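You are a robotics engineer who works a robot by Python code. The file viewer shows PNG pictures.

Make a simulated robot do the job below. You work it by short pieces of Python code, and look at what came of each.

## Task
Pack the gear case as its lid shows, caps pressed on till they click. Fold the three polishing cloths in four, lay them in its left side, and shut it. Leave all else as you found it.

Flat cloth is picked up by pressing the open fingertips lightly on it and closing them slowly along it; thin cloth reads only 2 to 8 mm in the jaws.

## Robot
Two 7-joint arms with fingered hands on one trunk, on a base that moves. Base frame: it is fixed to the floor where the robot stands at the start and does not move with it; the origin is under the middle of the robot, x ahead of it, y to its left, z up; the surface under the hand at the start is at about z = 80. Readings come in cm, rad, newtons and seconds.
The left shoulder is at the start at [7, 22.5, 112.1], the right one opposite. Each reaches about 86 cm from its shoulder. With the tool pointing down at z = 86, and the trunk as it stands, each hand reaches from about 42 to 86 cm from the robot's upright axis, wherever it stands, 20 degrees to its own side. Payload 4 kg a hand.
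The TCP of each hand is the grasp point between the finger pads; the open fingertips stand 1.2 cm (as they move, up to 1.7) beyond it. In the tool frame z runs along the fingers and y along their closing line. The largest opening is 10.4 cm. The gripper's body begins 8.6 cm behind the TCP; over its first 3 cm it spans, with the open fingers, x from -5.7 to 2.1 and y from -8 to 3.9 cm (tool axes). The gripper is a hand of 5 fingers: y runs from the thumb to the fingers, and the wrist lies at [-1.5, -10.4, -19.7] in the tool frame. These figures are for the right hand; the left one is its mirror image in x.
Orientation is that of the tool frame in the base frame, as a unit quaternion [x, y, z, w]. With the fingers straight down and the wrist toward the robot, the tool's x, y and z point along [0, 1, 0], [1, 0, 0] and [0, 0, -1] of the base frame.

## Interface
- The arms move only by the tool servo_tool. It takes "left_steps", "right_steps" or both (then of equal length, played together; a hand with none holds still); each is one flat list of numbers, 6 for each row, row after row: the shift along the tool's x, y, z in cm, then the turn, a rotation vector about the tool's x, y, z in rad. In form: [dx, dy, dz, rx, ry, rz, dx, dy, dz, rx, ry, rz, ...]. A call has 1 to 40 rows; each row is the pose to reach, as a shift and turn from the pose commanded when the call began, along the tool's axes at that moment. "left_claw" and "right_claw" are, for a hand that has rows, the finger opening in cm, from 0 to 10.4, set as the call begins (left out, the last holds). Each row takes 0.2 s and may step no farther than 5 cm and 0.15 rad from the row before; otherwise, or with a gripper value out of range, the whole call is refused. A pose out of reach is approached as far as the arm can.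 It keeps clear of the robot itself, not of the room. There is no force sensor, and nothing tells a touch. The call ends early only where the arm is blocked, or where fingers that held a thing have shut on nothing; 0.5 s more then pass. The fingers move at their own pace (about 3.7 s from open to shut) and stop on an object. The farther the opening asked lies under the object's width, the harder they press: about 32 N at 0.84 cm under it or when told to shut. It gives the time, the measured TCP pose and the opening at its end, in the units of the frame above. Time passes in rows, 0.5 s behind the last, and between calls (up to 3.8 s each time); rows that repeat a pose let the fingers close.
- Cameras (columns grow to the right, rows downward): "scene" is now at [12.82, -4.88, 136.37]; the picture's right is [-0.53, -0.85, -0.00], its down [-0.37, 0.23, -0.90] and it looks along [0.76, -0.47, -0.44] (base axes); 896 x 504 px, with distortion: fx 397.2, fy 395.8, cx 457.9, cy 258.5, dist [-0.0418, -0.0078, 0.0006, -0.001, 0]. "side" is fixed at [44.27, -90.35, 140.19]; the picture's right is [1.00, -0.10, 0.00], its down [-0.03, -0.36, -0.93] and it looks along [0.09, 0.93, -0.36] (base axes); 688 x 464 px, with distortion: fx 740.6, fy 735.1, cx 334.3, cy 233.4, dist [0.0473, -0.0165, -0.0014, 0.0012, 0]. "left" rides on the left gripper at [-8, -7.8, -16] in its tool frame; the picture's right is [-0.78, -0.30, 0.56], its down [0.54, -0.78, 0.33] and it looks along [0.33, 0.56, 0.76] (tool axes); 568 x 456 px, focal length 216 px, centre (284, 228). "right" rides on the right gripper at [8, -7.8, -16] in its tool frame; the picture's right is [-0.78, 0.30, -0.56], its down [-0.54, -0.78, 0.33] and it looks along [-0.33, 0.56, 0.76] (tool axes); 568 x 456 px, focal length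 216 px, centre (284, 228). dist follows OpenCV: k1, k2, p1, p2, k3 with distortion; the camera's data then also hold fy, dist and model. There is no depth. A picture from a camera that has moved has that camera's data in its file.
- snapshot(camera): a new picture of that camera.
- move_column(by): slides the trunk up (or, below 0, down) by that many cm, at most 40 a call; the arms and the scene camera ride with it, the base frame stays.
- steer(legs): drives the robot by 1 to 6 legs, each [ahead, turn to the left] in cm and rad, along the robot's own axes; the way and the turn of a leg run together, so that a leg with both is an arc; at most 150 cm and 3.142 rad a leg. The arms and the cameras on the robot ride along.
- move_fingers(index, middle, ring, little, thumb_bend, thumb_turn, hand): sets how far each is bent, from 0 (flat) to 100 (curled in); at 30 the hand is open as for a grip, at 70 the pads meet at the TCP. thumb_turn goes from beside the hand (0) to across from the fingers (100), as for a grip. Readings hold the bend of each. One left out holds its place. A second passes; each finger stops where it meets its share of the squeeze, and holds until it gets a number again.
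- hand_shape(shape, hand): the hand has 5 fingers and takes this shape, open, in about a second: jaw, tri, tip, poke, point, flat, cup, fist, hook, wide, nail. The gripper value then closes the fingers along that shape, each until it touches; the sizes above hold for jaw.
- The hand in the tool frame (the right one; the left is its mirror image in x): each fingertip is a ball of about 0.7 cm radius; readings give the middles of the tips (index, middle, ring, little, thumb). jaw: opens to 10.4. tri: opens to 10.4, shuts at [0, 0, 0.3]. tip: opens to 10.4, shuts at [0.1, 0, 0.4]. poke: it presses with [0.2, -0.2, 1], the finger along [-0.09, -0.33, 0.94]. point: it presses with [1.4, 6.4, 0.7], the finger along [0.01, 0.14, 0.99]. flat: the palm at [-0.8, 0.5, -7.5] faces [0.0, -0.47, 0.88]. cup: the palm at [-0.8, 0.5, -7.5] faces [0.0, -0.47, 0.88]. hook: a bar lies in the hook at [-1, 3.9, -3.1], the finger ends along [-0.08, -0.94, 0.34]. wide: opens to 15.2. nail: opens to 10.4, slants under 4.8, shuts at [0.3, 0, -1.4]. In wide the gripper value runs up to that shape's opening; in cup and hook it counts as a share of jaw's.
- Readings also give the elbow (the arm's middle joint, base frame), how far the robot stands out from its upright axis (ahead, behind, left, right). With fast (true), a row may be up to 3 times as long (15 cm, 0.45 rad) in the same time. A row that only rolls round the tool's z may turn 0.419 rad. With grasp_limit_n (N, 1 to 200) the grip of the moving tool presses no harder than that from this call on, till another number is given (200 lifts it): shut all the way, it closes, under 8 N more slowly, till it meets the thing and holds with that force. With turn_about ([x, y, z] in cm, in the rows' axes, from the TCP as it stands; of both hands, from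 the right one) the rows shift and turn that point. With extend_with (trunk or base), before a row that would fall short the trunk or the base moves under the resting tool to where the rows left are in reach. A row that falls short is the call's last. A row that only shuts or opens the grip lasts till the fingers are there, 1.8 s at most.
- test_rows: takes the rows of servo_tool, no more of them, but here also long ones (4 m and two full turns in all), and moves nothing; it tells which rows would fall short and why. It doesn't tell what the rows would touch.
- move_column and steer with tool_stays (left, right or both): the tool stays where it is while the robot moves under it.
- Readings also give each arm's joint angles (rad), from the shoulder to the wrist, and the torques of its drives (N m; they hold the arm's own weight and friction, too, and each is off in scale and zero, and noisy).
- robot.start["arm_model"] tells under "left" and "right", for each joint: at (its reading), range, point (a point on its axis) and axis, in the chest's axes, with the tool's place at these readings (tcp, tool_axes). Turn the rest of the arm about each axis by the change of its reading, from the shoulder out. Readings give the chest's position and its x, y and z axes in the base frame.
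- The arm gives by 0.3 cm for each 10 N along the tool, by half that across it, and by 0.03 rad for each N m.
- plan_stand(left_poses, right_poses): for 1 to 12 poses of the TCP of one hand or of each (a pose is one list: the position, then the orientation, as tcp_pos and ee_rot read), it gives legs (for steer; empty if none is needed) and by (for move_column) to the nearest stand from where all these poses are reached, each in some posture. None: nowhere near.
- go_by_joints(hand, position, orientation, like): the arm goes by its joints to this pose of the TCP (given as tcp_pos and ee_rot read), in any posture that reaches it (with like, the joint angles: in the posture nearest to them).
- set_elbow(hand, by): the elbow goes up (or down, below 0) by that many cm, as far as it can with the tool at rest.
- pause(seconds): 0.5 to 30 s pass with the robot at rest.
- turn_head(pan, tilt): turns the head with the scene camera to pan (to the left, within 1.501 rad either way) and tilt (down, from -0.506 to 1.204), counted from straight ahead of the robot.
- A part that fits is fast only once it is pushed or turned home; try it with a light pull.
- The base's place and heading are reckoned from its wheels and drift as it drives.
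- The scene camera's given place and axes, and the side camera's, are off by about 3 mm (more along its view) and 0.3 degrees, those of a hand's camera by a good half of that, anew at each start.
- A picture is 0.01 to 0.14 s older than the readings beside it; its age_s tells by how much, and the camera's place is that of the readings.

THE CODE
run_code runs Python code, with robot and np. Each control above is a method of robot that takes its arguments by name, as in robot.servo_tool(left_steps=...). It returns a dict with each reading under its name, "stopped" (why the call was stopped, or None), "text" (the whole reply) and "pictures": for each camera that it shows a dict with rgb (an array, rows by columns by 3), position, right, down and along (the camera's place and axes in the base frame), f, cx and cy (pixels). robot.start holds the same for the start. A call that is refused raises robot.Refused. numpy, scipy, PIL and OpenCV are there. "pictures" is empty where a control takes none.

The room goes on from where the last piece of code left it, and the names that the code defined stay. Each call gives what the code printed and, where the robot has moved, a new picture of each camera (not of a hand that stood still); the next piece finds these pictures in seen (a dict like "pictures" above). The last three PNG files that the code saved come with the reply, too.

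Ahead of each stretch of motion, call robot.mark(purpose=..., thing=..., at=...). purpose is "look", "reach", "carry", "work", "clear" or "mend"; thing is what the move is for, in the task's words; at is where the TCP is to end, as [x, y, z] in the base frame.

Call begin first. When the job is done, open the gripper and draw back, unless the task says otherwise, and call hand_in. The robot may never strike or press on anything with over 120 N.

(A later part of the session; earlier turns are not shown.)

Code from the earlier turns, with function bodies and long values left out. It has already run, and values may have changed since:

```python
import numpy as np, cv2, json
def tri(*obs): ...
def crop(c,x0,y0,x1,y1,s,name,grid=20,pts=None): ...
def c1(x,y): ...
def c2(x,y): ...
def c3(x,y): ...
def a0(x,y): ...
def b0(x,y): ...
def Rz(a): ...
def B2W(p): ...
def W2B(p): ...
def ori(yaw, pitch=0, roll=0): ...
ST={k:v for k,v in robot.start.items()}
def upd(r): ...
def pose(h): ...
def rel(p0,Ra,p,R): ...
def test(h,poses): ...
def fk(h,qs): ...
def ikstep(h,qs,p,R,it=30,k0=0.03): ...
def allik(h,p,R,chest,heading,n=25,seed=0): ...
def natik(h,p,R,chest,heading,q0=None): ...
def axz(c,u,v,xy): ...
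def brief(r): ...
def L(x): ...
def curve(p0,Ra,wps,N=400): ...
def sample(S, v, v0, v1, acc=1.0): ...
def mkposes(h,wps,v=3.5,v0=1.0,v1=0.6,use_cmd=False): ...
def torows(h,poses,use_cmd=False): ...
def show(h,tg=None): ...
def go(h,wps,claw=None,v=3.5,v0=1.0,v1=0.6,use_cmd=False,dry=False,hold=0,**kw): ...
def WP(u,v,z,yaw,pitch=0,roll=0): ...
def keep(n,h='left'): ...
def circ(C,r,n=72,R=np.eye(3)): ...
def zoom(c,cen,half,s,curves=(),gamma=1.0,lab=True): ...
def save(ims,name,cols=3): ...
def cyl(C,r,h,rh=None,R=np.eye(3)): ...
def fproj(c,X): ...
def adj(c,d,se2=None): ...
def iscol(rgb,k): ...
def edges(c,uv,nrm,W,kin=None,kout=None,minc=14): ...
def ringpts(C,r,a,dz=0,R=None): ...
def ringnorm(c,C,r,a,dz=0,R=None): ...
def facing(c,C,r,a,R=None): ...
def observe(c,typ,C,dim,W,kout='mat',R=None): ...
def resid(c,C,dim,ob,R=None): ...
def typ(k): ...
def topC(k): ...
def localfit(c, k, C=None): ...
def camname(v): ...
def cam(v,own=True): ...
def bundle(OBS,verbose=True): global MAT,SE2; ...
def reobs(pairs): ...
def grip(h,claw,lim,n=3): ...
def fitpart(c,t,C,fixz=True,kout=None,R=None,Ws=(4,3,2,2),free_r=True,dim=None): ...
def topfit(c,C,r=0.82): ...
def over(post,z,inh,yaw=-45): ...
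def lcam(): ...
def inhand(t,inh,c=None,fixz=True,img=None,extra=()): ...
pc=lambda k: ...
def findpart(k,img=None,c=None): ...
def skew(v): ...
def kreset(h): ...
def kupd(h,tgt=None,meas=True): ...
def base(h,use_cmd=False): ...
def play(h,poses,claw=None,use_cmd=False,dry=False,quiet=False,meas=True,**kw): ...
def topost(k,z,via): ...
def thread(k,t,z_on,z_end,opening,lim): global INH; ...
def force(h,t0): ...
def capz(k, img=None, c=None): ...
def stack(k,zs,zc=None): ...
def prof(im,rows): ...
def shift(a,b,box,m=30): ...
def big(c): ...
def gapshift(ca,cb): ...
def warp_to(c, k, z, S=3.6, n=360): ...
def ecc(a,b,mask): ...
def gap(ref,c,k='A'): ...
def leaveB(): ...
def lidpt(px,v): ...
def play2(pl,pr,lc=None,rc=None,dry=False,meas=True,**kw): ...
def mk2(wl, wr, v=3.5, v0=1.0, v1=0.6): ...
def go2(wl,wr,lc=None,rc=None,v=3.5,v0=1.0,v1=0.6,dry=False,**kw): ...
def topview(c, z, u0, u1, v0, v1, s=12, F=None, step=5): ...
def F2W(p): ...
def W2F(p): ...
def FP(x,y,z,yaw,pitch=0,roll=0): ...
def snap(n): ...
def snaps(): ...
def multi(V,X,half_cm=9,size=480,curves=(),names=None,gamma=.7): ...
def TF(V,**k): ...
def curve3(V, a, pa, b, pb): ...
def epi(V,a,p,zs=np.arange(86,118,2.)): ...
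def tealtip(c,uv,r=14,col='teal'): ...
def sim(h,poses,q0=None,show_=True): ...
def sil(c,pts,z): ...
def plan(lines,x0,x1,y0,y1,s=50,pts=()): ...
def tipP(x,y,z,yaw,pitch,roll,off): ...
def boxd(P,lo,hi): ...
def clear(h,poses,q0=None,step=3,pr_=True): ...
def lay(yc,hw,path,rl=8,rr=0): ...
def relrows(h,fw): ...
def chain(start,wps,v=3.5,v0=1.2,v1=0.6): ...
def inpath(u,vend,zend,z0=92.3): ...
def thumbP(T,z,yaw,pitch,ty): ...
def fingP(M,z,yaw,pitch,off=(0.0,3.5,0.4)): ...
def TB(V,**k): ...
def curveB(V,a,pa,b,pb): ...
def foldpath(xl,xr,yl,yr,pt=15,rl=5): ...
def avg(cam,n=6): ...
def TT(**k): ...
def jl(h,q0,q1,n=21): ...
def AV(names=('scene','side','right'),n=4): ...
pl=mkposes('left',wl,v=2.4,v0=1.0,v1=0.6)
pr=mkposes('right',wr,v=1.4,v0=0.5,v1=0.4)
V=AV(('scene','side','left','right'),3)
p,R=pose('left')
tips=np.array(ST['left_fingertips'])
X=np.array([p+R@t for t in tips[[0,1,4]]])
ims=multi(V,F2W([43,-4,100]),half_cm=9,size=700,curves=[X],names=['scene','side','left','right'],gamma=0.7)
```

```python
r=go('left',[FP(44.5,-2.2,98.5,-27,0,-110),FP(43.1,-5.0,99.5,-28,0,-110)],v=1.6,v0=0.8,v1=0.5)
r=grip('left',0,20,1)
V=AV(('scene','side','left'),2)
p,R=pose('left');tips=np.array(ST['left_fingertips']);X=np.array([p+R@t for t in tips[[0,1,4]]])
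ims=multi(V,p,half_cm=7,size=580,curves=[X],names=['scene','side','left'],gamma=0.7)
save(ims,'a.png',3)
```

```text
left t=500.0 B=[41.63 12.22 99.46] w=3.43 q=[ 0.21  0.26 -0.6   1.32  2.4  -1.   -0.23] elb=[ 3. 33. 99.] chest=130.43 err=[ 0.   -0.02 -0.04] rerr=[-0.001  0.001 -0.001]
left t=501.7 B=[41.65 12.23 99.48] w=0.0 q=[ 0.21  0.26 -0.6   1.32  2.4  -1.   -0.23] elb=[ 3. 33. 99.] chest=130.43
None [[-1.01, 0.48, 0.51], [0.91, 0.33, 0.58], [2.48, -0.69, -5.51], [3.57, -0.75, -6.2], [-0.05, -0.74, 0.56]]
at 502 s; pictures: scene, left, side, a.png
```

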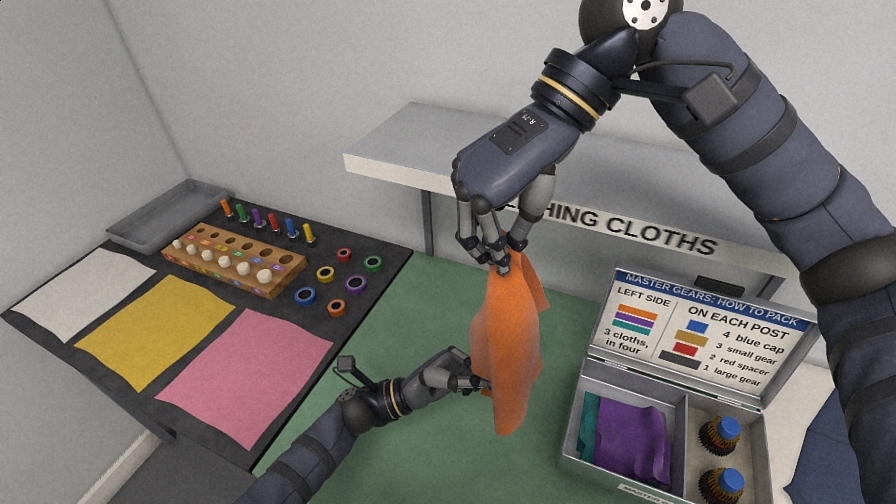

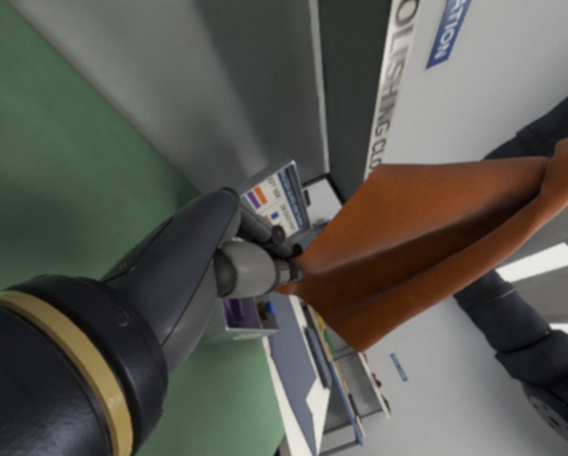

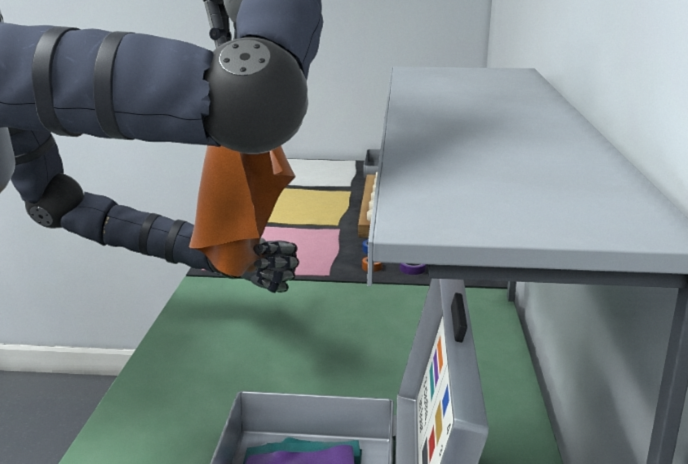

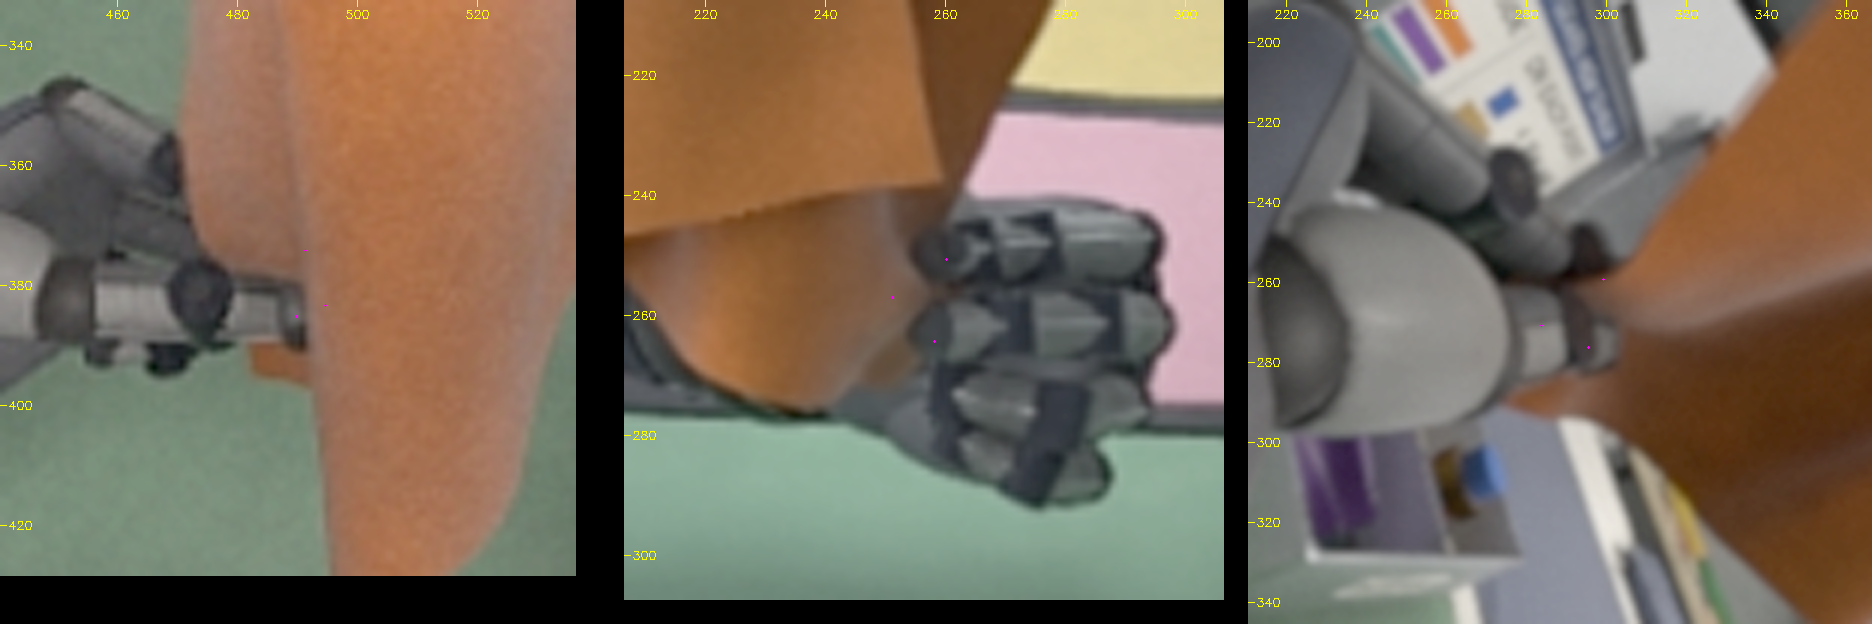

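```python
wl=[FP(43,0,104.5,-28,0,-85),FP(42,5.5,112,-34,0,-50),FP(41,7.5,119,-50,0,-18)]
wr=[FP(41,-10,122,92),FP(41.5,-13.5,116,66,0,10),FP(41.5,-13.5,109,44,0,26)]
pl,pr=mk2(wl,wr,v=3.2,v0=0.9,v1=1.2)
print([round(float(np.linalg.norm(a[0]-b[0])),1) for a,b in zip(pl,pr)])
ql=clear('left',pl,step=4);qr=clear('right',pr,step=4)
play2(pl,pr,dry=True)
pl2=chain(pl[-1],[FP(41,6,121.5,-80,0,-4),FP(41,5,122,-110)],v=2.6,v0=1.0,v1=0.6)
pr2=[pr[-1]]*2+chain(pr[-1],[FP(42,-16,105,30,0,50),FP(44,-15,103,20,0,80)],v=2.8,v0=0.8,v1=0.6)
clear('left',pl2,ql,step=4);clear('right',pr2,qr,step=4);print(len(pl2),len(pr2))
```

```text
[25.7, 24.4, 22.9, 21.6, 20.5, 19.7, 19.2, 19.0, 19.0, 19.2, 19.4, 19.4, 19.6, 20.1, 20.7, 21.4, 22.2, 22.8, 23.3]
0 [ 43.1  -4.5 100. ] [ 0.21  0.28 -0.58  1.37  2.34 -0.97 -0.19] e 0.0 elbB [ 2. 34. 99.] shelf 22.5 lid 24.4
4 [ 43.   -0.3 104.2] [ 0.28  0.56 -0.6   1.73  2.05 -0.82  0.1 ] e 0.0 elbB [  0.  42. 103.] shelf 18.4 lid 30.1
8 [ 42.5   3.7 108.9] [ 0.49  0.79 -0.66  1.97  1.79 -0.86  0.4 ] e 0.0 elbB [  1.  49. 110.] shelf 15.7 lid 34.7
12 [ 41.8   6.1 113.6] [ 0.77  0.87 -0.7   2.11  1.62 -1.09  0.54] e 0.0 elbB [  4.  52. 115.] shelf 15.7 lid 37.2
16 [ 41.2   7.4 117.8] [ 1.05  0.83 -0.76  2.16  1.58 -1.33  0.5 ] e 0.0 elbB [  8.  53. 120.] shelf 16.8 lid 38.9
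18 [ 41.    7.5 119. ] [ 1.13  0.81 -0.8   2.17  1.57 -1.4   0.48] e 0.0 elbB [ 10.  53. 122.] shelf 17.4 lid 39.3
left min clearance [15.5 24.4]
0 [ 41.   -5.2 125.6] [ 1.45  0.52 -0.93  1.79  2.01 -1.64 -0.59] e 0.0 elbB [ 48. -21. 128.] shelf 6.7 lid 21.4
4 [ 41.   -9.8 122.3] [ 1.38  0.77 -0.95  1.99  1.91 -1.48 -0.38] e 0.0 elbB [ 46. -29. 127.] shelf 7.7 lid 21.7
8 [ 41.4 -12.7 118.5] [ 1.3   0.93 -0.98  2.06  1.84 -1.35 -0.2 ] e 0.0 elbB [ 44. -34. 126.] shelf 9.4 lid 22.6
12 [ 41.5 -13.5 114.5] [ 1.2   1.02 -1.03  2.11  1.75 -1.21  0.02] e 0.0 elbB [ 42. -37. 125.] shelf 7.4 lid 20.3
16 [ 41.5 -13.5 110.3] [ 1.06  1.09 -1.06  2.12  1.69 -1.03  0.19] e 0.0 elbB [ 40. -39. 123.] shelf 6.3 lid 16.4
18 [ 41.5 -13.5 109. ] [ 1.02  1.11 -1.07  2.12  1.67 -0.98  0.24] e 0.0 elbB [ 39. -39. 123.] shelf 6.2 lid 15.4
right min clearance [ 6.2 15.4]
19 rows ['every row is in reach']
0 [ 41.    7.4 119.3] [ 1.15  0.8  -0.81  2.15  1.58 -1.4   0.44] e 0.0 elbB [ 10.  53. 122.] shelf 17.4 lid 39.2
4 [ 41.    6.5 121. ] [ 1.25  0.72 -0.85  2.08  1.68 -1.46  0.15] e 0.0 elbB [ 13.  52. 124.] shelf 17.8 lid 38.6
8 [ 41.    5.7 121.7] [ 1.32  0.65 -0.89  2.    1.78 -1.5  -0.17] e 0.0 elbB [ 15.  51. 125.] shelf 18.3 lid 38.1
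12 [ 41.    5.1 122. ] [ 1.35  0.59 -0.92  1.9   1.9  -1.57 -0.49] e 0.0 elbB [ 17.  50. 125.] shelf 18.6 lid 37.8
14 [ 41.   5. 122.] [ 1.37  0.58 -0.94  1.87  1.94 -1.58 -0.57] e 0.0 elbB [ 18.  50. 126.] shelf 18.7 lid 37.7
left min clearance [17.4 37.7]
0 [ 41.5 -13.5 109. ] [ 1.02  1.11 -1.07  2.12  1.67 -0.98  0.24] e 0.0 elbB [ 39. -39. 123.] shelf 6.2 lid 15.4
4 [ 41.5 -14.9 107.1] [ 0.89  1.18 -1.04  2.06  1.83 -0.85  0.14] e 0.0 elbB [ 37. -41. 122.] shelf 4.0 lid 12.7
8 [ 42.2 -16.1 104.7] [ 0.65  1.2  -0.96  1.93  2.18 -0.72 -0.06] e 0.0 elbB [ 35. -43. 120.] shelf 2.9 lid 9.8
12 [ 43.4 -15.6 103.3] [ 0.37  1.07 -0.77  1.77  2.49 -0.75 -0.25] e 0.0 elbB [ 33. -41. 115.] shelf 6.4 lid 7.9
15 [ 44. -15. 103.] [ 0.26  0.97 -0.64  1.71  2.5  -0.79 -0.23] e 0.0 elbB [ 31. -40. 112.] shelf 6.4 lid 7.5
right min clearance [2.7 7.5]
15 16
at 505 s; pictures: scene, side
```

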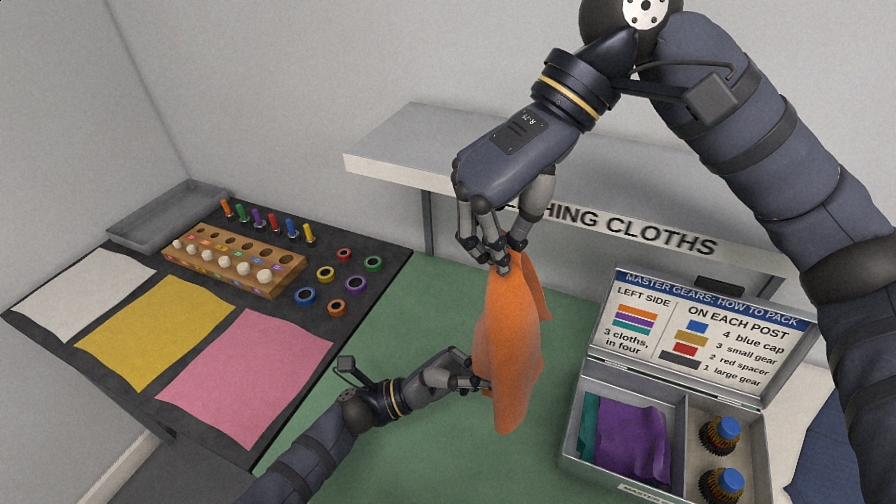

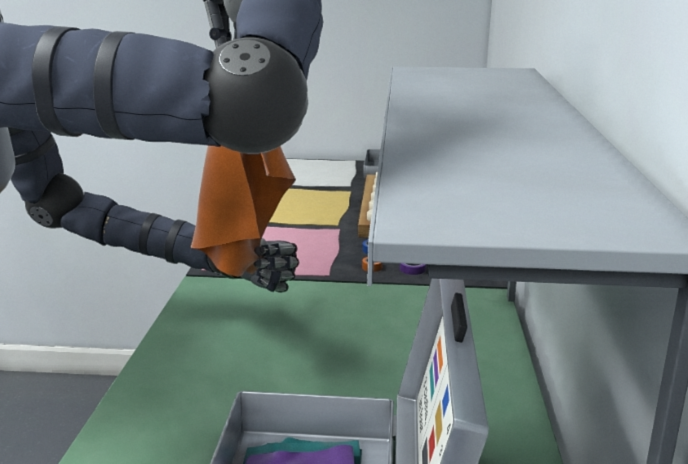

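```python
wr=[FP(40.5,-10,122,92),FP(40,-13.5,116,66,0,10),FP(39.5,-13.5,109,44,0,26)]
pl,pr=mk2(wl,wr,v=3.2,v0=0.9,v1=1.2)
qr=clear('right',pr,pr_=False)
pl2=chain(pl[-1],[FP(41,6,121.5,-80,0,-4),FP(41,5,122,-110)],v=2.6,v0=1.0,v1=0.6)
pr2=[pr[-1]]*2+chain(pr[-1],[FP(39.5,-16,104.5,30,0,50),FP(43,-15,103,20,0,80)],v=2.8,v0=0.8,v1=0.6)
clear('right',pr2,qr,pr_=False)
robot.mark(purpose='carry',thing='orange polishing cloth, over to the left hand',at=L(F2W([41,5,122])))
r=play2(pl,pr)
V=snaps()
if not r['stopped']:
    save([V['scene']['rgb'],V['left']['rgb']],'a.png',2)
```

```text
right min clearance [ 6.7 16.9]
right min clearance [5.1 8.3]
left t=509.3 B=[ 34.81  22.89 118.97] w=0.0 q=[ 1.21  0.85 -0.89  2.16  1.6  -1.33  0.48] elb=[  9.  54. 123.] chest=130.4 err=[ 0.   -0.03 -0.03] rerr=[ 0.     0.001 -0.005]
right t=509.3 B=[ 41.7   3.  109. ] w=0.0 q=[ 0.92  1.13 -0.97  2.19  1.63 -1.    0.28] elb=[ 38. -40. 122.] chest=130.4 err=[ 0.07 -0.01  0.  ] rerr=[-0.003 -0.006  0.   ]
at 510 s; pictures: scene, right, left, side, a.png
```

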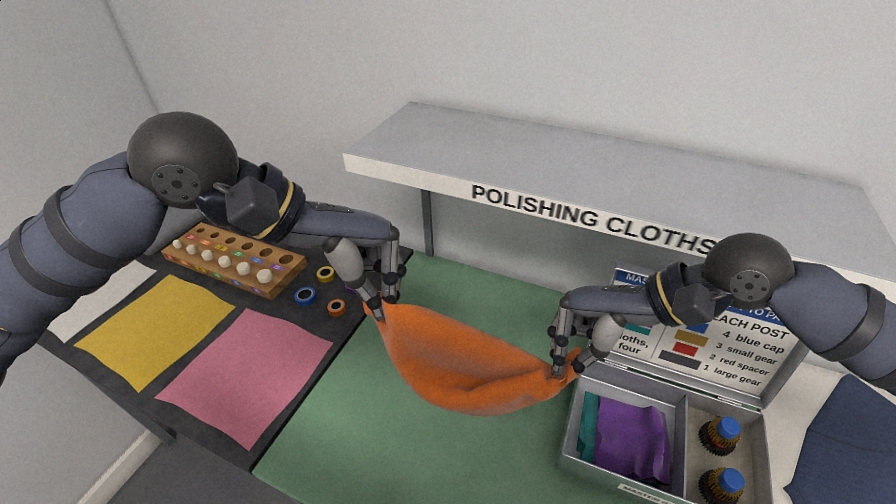

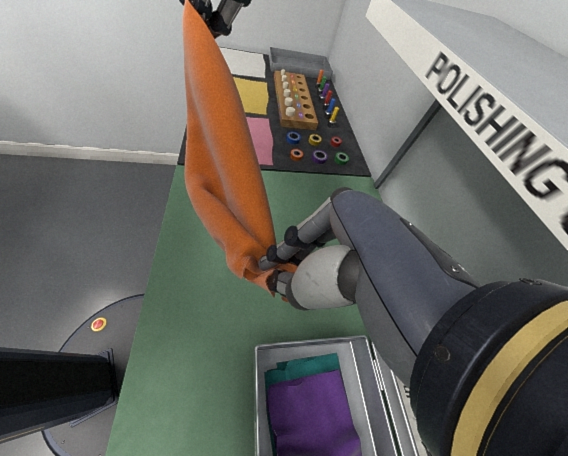

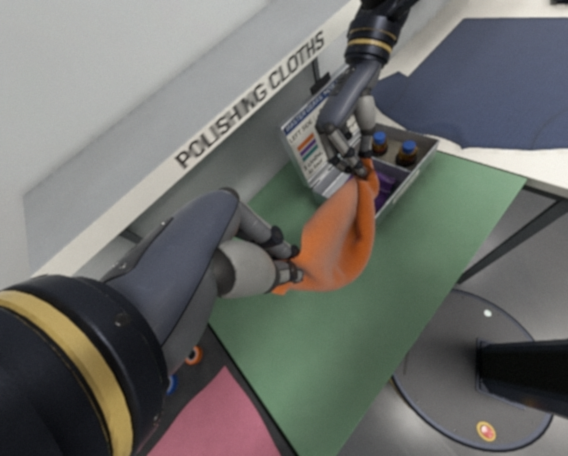

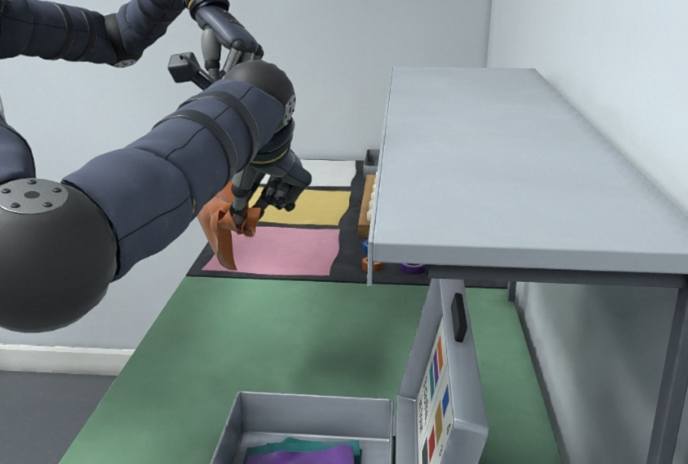

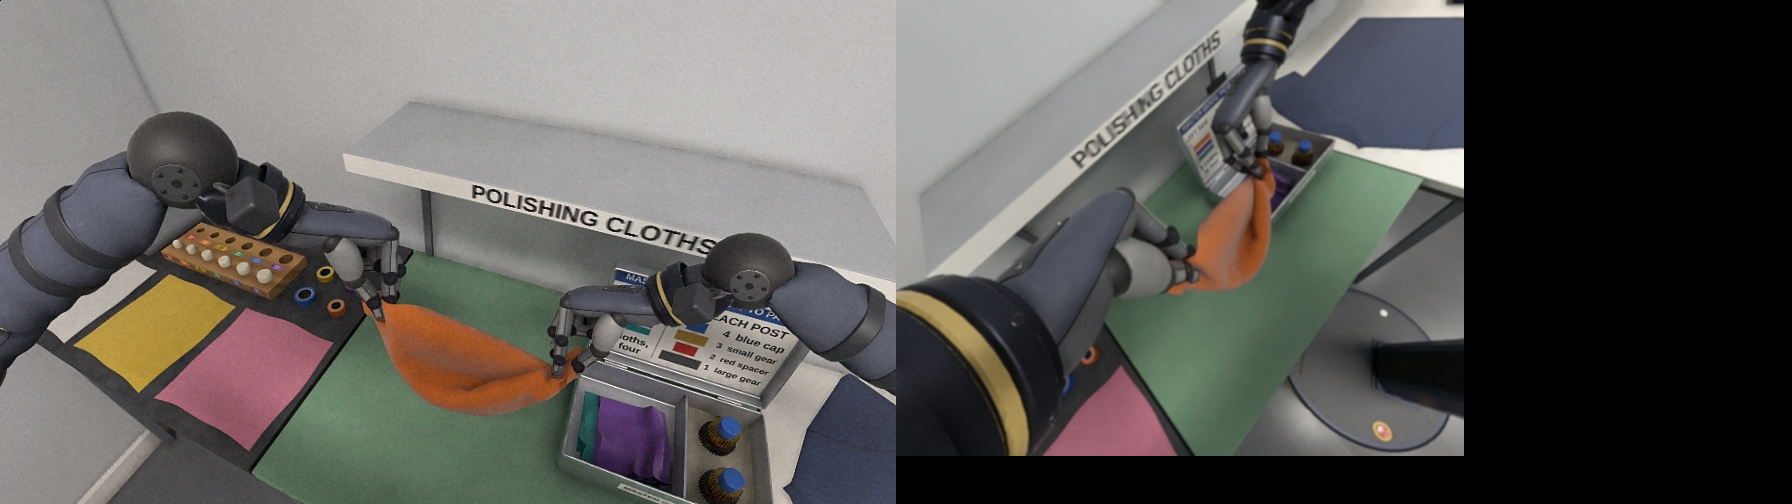

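```python
robot.mark(purpose='clear',thing='orange polishing cloth (right hand lets go of the pleated corner)',at=L(pr2[-1][0]))
r=play2(pl2,pr2,rc=3.5)
```

```text
left t=513.3 B=[ 35.86  20.64 121.98] w=0.0 q=[ 1.32  0.55 -0.87  1.87  1.9  -1.63 -0.55] elb=[ 18.  49. 124.] chest=130.38 err=[ 0.07  0.02 -0.02] rerr=[-0.002  0.002  0.001]
right t=513.3 B=[ 45.37   2.98 103.05] w=3.57 q=[ 0.26  1.02 -0.68  1.75  2.57 -0.76 -0.28] elb=[ 31. -41. 113.] chest=130.38 err=[-0.07 -0.02  0.05] rerr=[0.001 0.002 0.002]
at 513 s; pictures: scene, right, left, side
```

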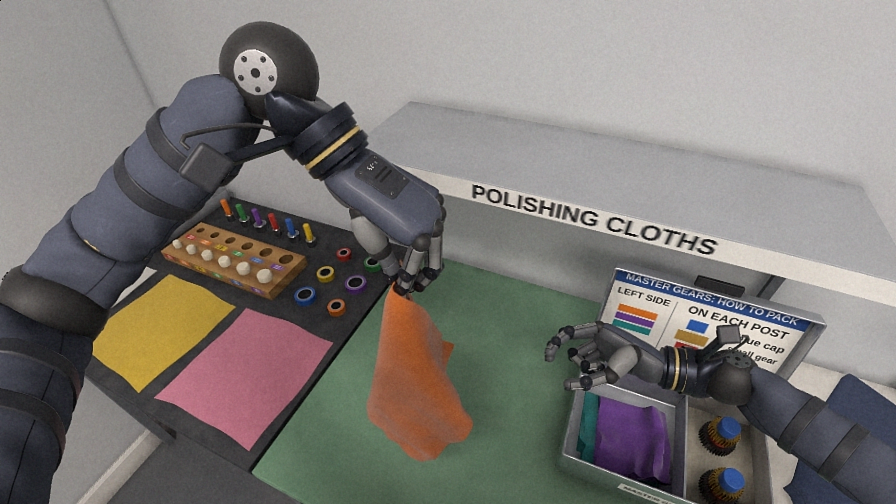

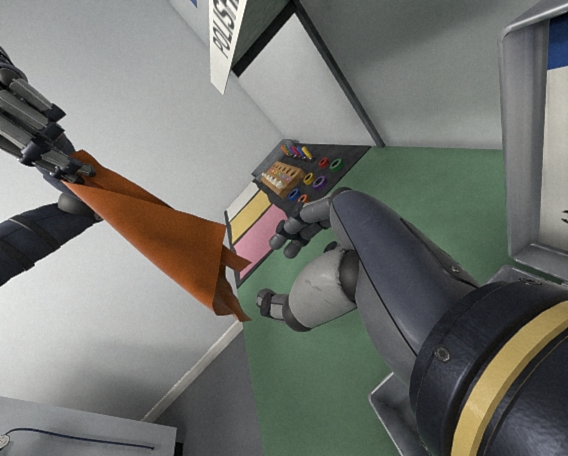

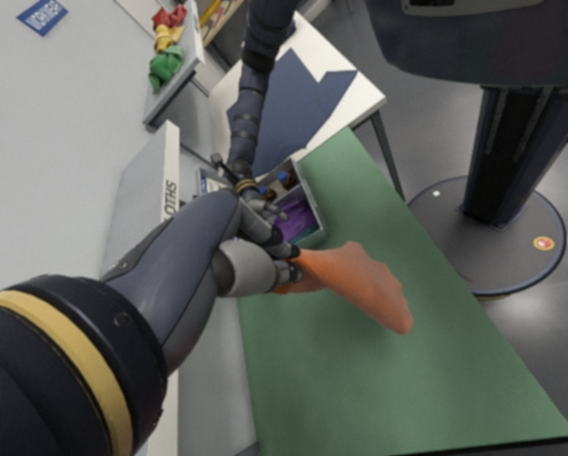

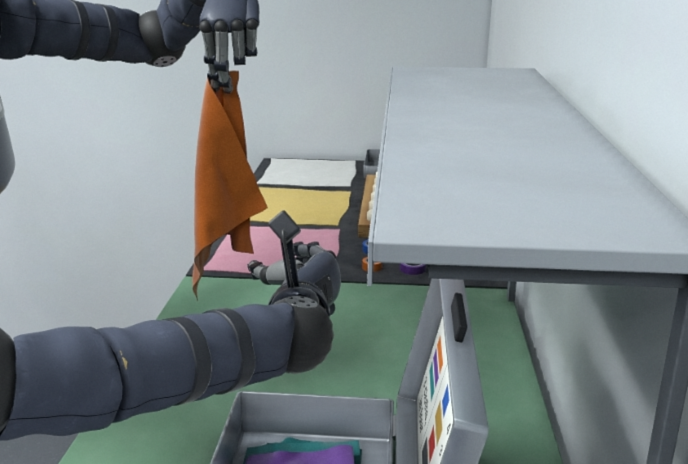

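```python
V=snaps()
ims=multi(V,F2W([41,5,106]),half_cm=19,size=780,names=['scene','side','left','right'],gamma=0.8)
save(ims,'b.png',2)
```

```text
at 515 s; pictures: b.png
```

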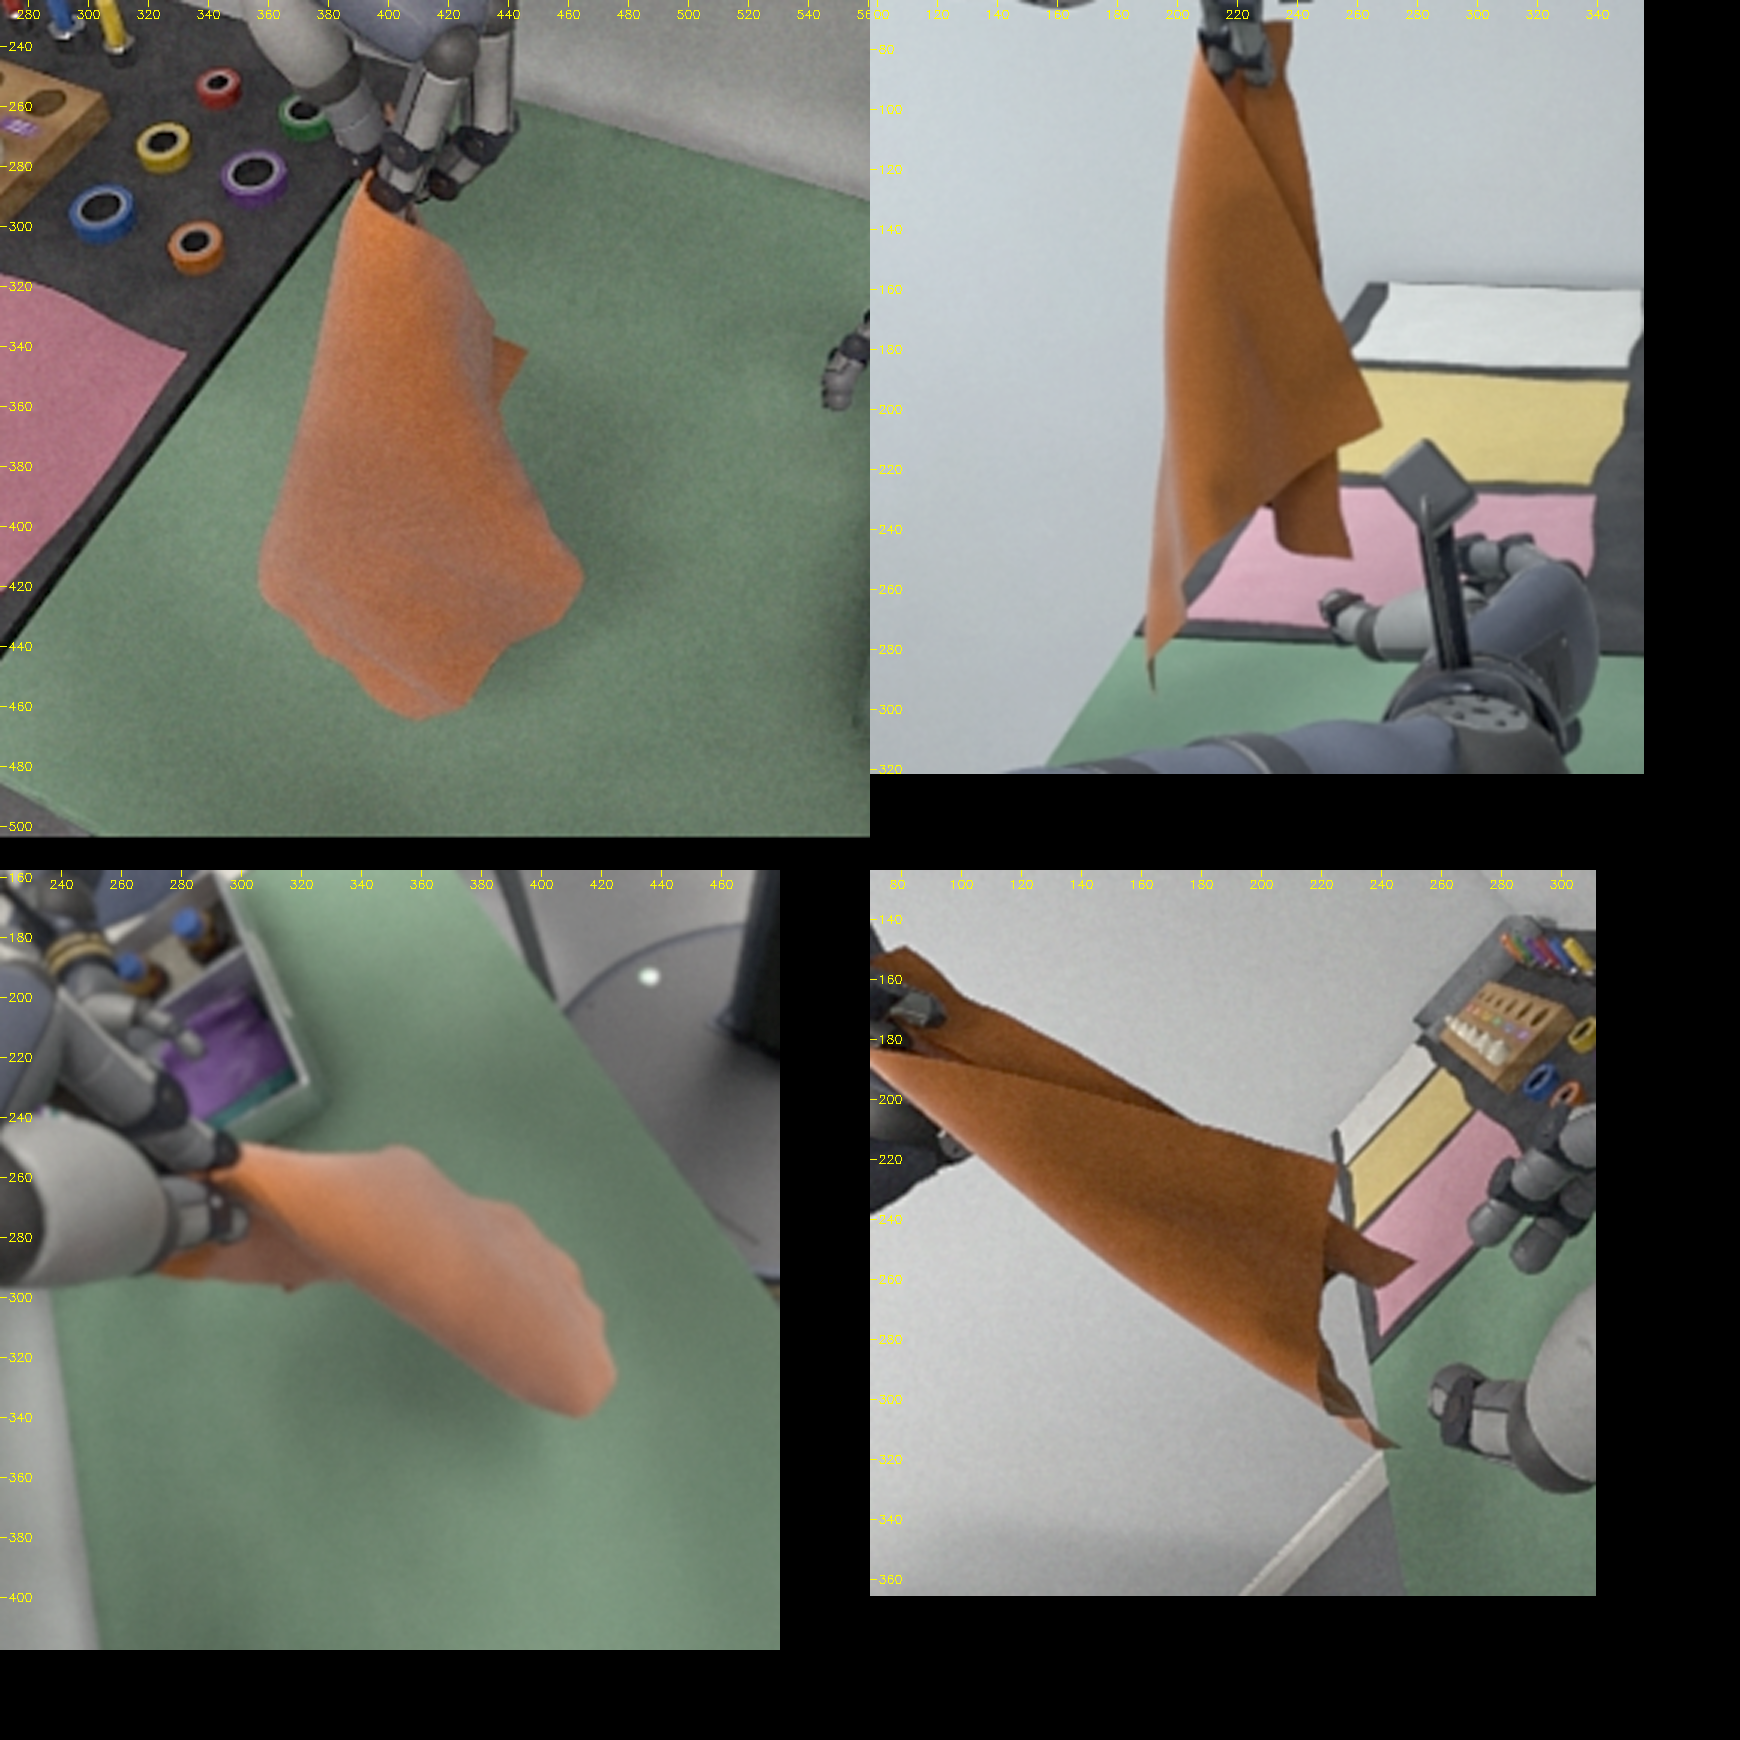

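```python
K=TF(V,scene=(446,341.5),side=(268,206),right=(226,222))
K2=TF(V,side=(258,249),right=(251,254))
print('top edge');C1=curve3(V,'side',[(263,193),(256,175),(247,155),(235,130),(222,105)],'right',[(226,222),(205,216),(180,208),(150,199),(110,190),(75,184)])
print('lower edge');C2=curve3(V,'side',[(260,210),(252,214),(240,223),(228,233),(212,247)],'right',[(226,222),(223,235),(221,250),(219,270),(218,290),(220,303)])
print(np.linalg.norm(K-pose('left')[0]),np.linalg.norm(K2-pose('left')[0]),{k:ST[k] for k in ST if 'allow' in k})
```

```text
[ 46.36   1.16 104.74] [0.02, 0.12, 0.14]
[45.23  4.62 96.7 ] [0.01, 0.01]
top edge
(263, 193) [ 48.2  13.3 102.7] 0.0
(256, 175) [ 45.5   5.3 108.3] 0.0
(247, 155) [ 45.6  11.7 109.7] 0.0
(235, 130) [ 46.4  25.6 110.4] 0.0
(222, 105) [ 40.9   4.1 119.2] 0.0
lower edge
(260, 210) [ 45.2   2.1 103.9] 0.01
(252, 214) [ 44.3   3.3 103. ] 0.0
(240, 223) [ 42.1   1.5 102.4] 0.01
(228, 233) [ 39.9  -0.6 101.9] 0.01
(212, 247) [ 37.4  -1.5 100.4] 0.0
18.434814889225233 25.622029583934214 {"left joints allow a turn about the tool's z of": [2.443, -4.014], "right joints allow a turn about the tool's z of": [3.142, -1.745]}
at 515 s; pictures: none, as the robot has not moved
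```

```python
wl=[FP(41,5,122,-165)];wr=[FP(44.3,-7.6,106,30,0,81)]
pl=mkposes('left',wl,v=2.6,v0=0.7,v1=0.4);pr=mkposes('right',wr,v=1.2,v0=0.5,v1=0.4)
pr=[base('right')]*max(0,len(pl)-len(pr))+pr
clear('left',pl,step=5);clear('right',pr,step=5)
robot.mark(purpose='reach',thing='second corner of the orange polishing cloth',at=L(F2W([39,0.5,106])))
r=play2(pl,pr)
```

```text
0 [ 41.   5. 122.] [ 1.33  0.54 -0.89  1.86  1.92 -1.64 -0.58] e 0.0 elbB [ 18.  49. 125.] shelf 18.7 lid 37.7
5 [ 41.   5. 122.] [ 1.4   0.46 -0.98  1.71  2.08 -1.77 -0.95] e 0.0 elbB [ 21.  47. 126.] shelf 19.2 lid 37.8
10 [ 41.   5. 122.] [ 1.49  0.38 -1.11  1.58  2.19 -1.92 -1.31] e 0.0 elbB [ 23.  45. 129.] shelf 18.0 lid 38.1
13 [ 41.   5. 122.] [ 1.55  0.37 -1.19  1.55  2.24 -1.94 -1.43] e 0.0 elbB [ 23.  45. 130.] shelf 17.8 lid 38.3
left min clearance [17.8 37.7]
0 [ 43. -15. 103.] [ 0.24  1.   -0.65  1.75  2.54 -0.77 -0.26] e 0.0 elbB [ 31. -41. 113.] shelf 7.2 lid 8.4
5 [ 43. -15. 103.] [ 0.16  0.94 -0.52  1.75  2.41 -0.82 -0.17] e 0.0 elbB [ 30. -40. 111.] shelf 7.2 lid 8.4
10 [ 43.8 -10.2 105. ] [ 0.3   0.8  -0.55  1.73  2.24 -0.9  -0.  ] e 0.0 elbB [ 32. -36. 108.] shelf 5.8 lid 8.2
13 [ 44.3  -7.6 106. ] [ 0.36  0.72 -0.57  1.7   2.17 -0.95  0.07] e 0.0 elbB [ 33. -33. 107.] shelf 5.3 lid 7.7
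right min clearance [5.3 7.7]
left t=518.7 B=[ 35.81  20.68 122.05] w=0.0 q=[ 1.63  0.39 -1.3   1.55  2.3  -1.88 -1.49] elb=[ 23.  45. 133.] chest=130.12 err=[0.02 0.06 0.05] rerr=[-0.003 -0.001 -0.003]
right t=518.7 B=[ 43.8   10.37 106.02] w=3.57 q=[ 0.49  0.83 -0.79  1.71  2.37 -0.84 -0.05] elb=[ 35. -35. 110.] chest=130.12 err=[0.06 0.06 0.02] rerr=[ 0.003 -0.003  0.001]
at 519 s; pictures: scene, right, left, side
```

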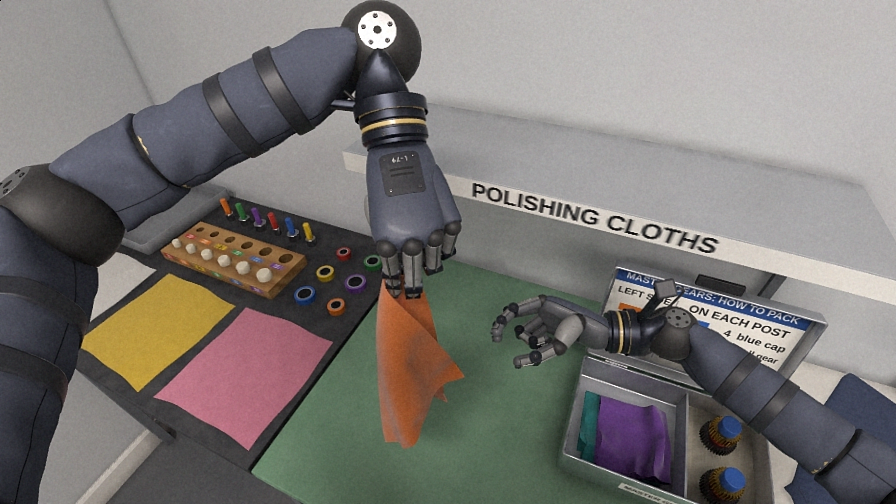

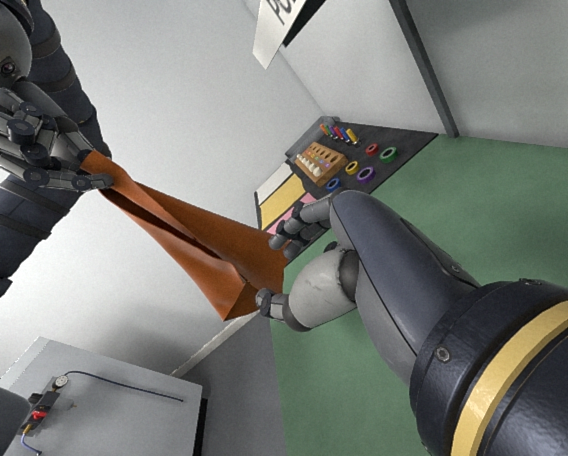

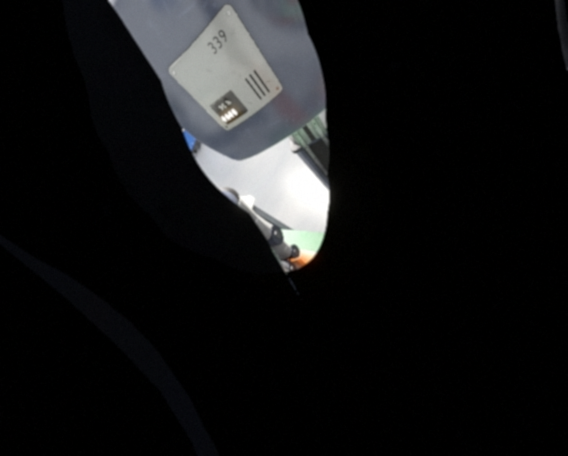

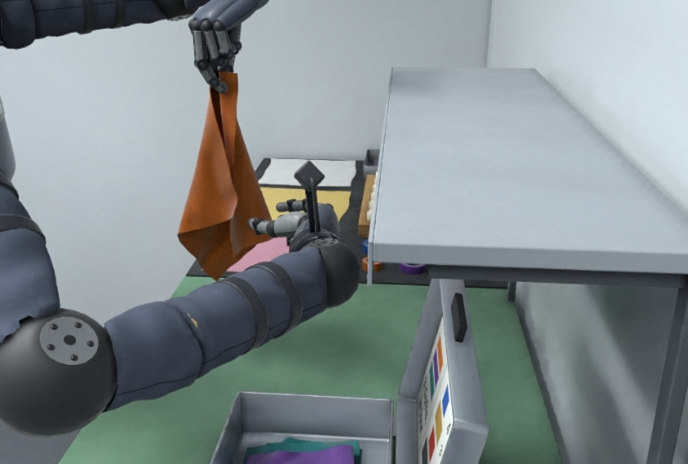

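```python
V=AV(('scene','side','left','right'),3)
p,R=pose('right');tips=np.array(ST['right_fingertips']);X=np.array([p+R@t for t in tips[[0,1,4]]]);print([W2F(x).round(1) for x in X])
ims=multi(V,F2W([41,-1,106]),half_cm=10,size=720,curves=[X],names=['scene','side','left','right'],gamma=0.7)
save(ims,'a.png',2)
```

```text
[array([ 46.2,  -5.9, 106.8]), array([ 46.4,  -6.1, 105.1]), array([ 41.9,  -8.7, 106. ])]
at 519 s; pictures: a.png
```

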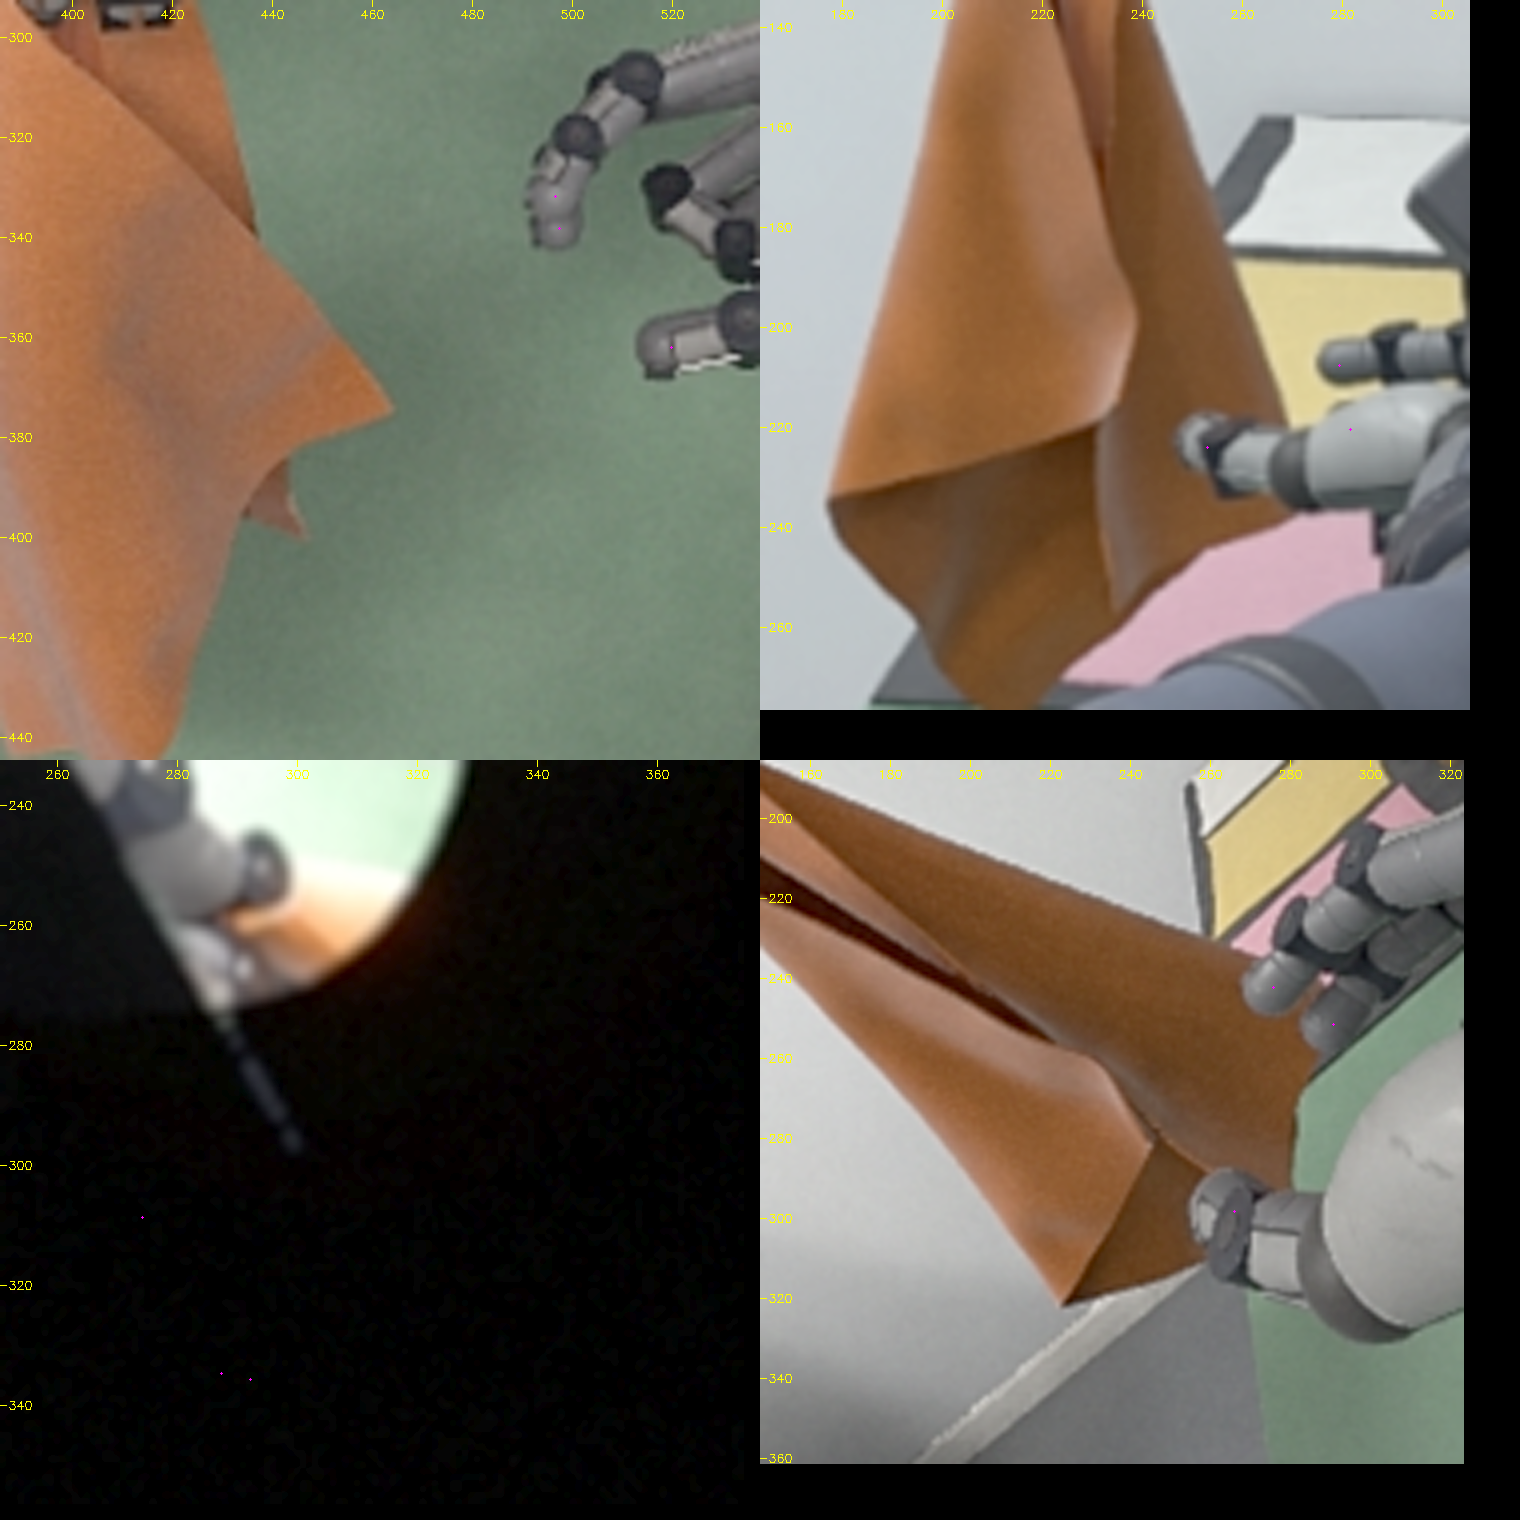

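```python
K=TF(V,scene=(464,374.3),side=(232,218),right=(246,280))
print('top edge');C1=curve3(V,'scene',[(458,366),(452,358),(445,349),(437,339),(425,327)],'side',[(232,218),(236,212),(239,200),(235,187),(231,170),(225,145),(220,125)])
C1=curve3(V,'scene',[(458,366),(452,358),(445,349),(437,339),(425,327)],'right',[(246,280),(239,269),(232,261),(215,254),(190,240),(150,220)])
print('lower edge');C2=curve3(V,'scene',[(456,377.5),(448,380.5),(441,386),(434,396),(429,411)],'side',[(232,218),(215,224),(200,228),(178,234)])
C2=curve3(V,'scene',[(456,377.5),(448,380.5),(441,386),(434,396),(429,411)],'right',[(246,280),(238,296),(230,310),(223,321)])
TF(V,scene=(447,400.5),side=(235,257))
```

```text
[ 40.84  -1.25 104.52] [0.18, 0.37, 0.22]
top edge
(458, 366) [ 41.5  -0.5 105.8] 0.0
(452, 358) [ 41.6   0.2 107.5] 0.01
(445, 349) [ 41.2   1.1 110.2] 0.0
(437, 339) [ 40.9   2.  112.8] 0.02
(425, 327) [ 40.5   3.2 115.6] 0.01
(458, 366) [ 41.5  -0.5 105.8] 0.0
(452, 358) [ 41.6   0.2 107.5] 0.0
(445, 349) [ 41.2   1.1 110.3] 0.0
(437, 339) [ 40.8   1.9 112.9] 0.01
(425, 327) [ 40.3   3.2 115.9] 0.01
lower edge
(456, 377.5) [ 40.8  -0.3 104. ] 0.09
(448, 380.5) [ 40.7   0.8 103.5] 0.01
(441, 386) [ 40.2   1.8 103. ] 0.01
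(434, 396) [ 39.1   2.7 102.4] 0.0
(429, 411) [ 37.3   3.3 101.8] 0.01
(456, 377.5) [ 40.8  -0.3 104.1] 0.01
(448, 380.5) [ 40.7   0.8 103.6] 0.0
(441, 386) [ 40.2   1.8 103. ] 0.0
(434, 396) [ 39.1   2.7 102.4] 0.0
(429, 411) [ 37.3   3.3 101.7] 0.0
[41.03  1.09 97.34] [0.02, 0.02]
at 519 s; pictures: none, as the robot has not moved
```

```python
ims=[zoom(V['scene'],(435,350),56,7,gamma=0.7),zoom(V['side'],(235,205),56,7,gamma=0.6),zoom(V['right'],(235,255),56,7,gamma=0.6)]
save([ims[0],ims[1]],'a.png',2);save([ims[2]],'b.png',1)
C3=curve3(V,'scene',[(447,400),(443.5,392),(443,386),(437,337),(434,325),(430,310),(426,296)],'side',[(235,257),(232,245),(231,228),(232,200),(233,170),(235,140),(236,110)])
```

```text
(447, 400) [41.   1.1 97.4] 0.0
(443.5, 392) [ 40.8   1.5 100.2] 0.01
(443, 386) [ 40.8   1.5 101.9] 0.02
(437, 337) [ 41.7   2.  112. ] 0.02
(434, 325) [ 42.1   2.3 113.9] 0.02
(430, 310) [ 42.3   2.7 116.4] 0.0
(426, 296) [ 42.6   3.  118.5] 0.04
at 519 s; pictures: a.png, b.png
```

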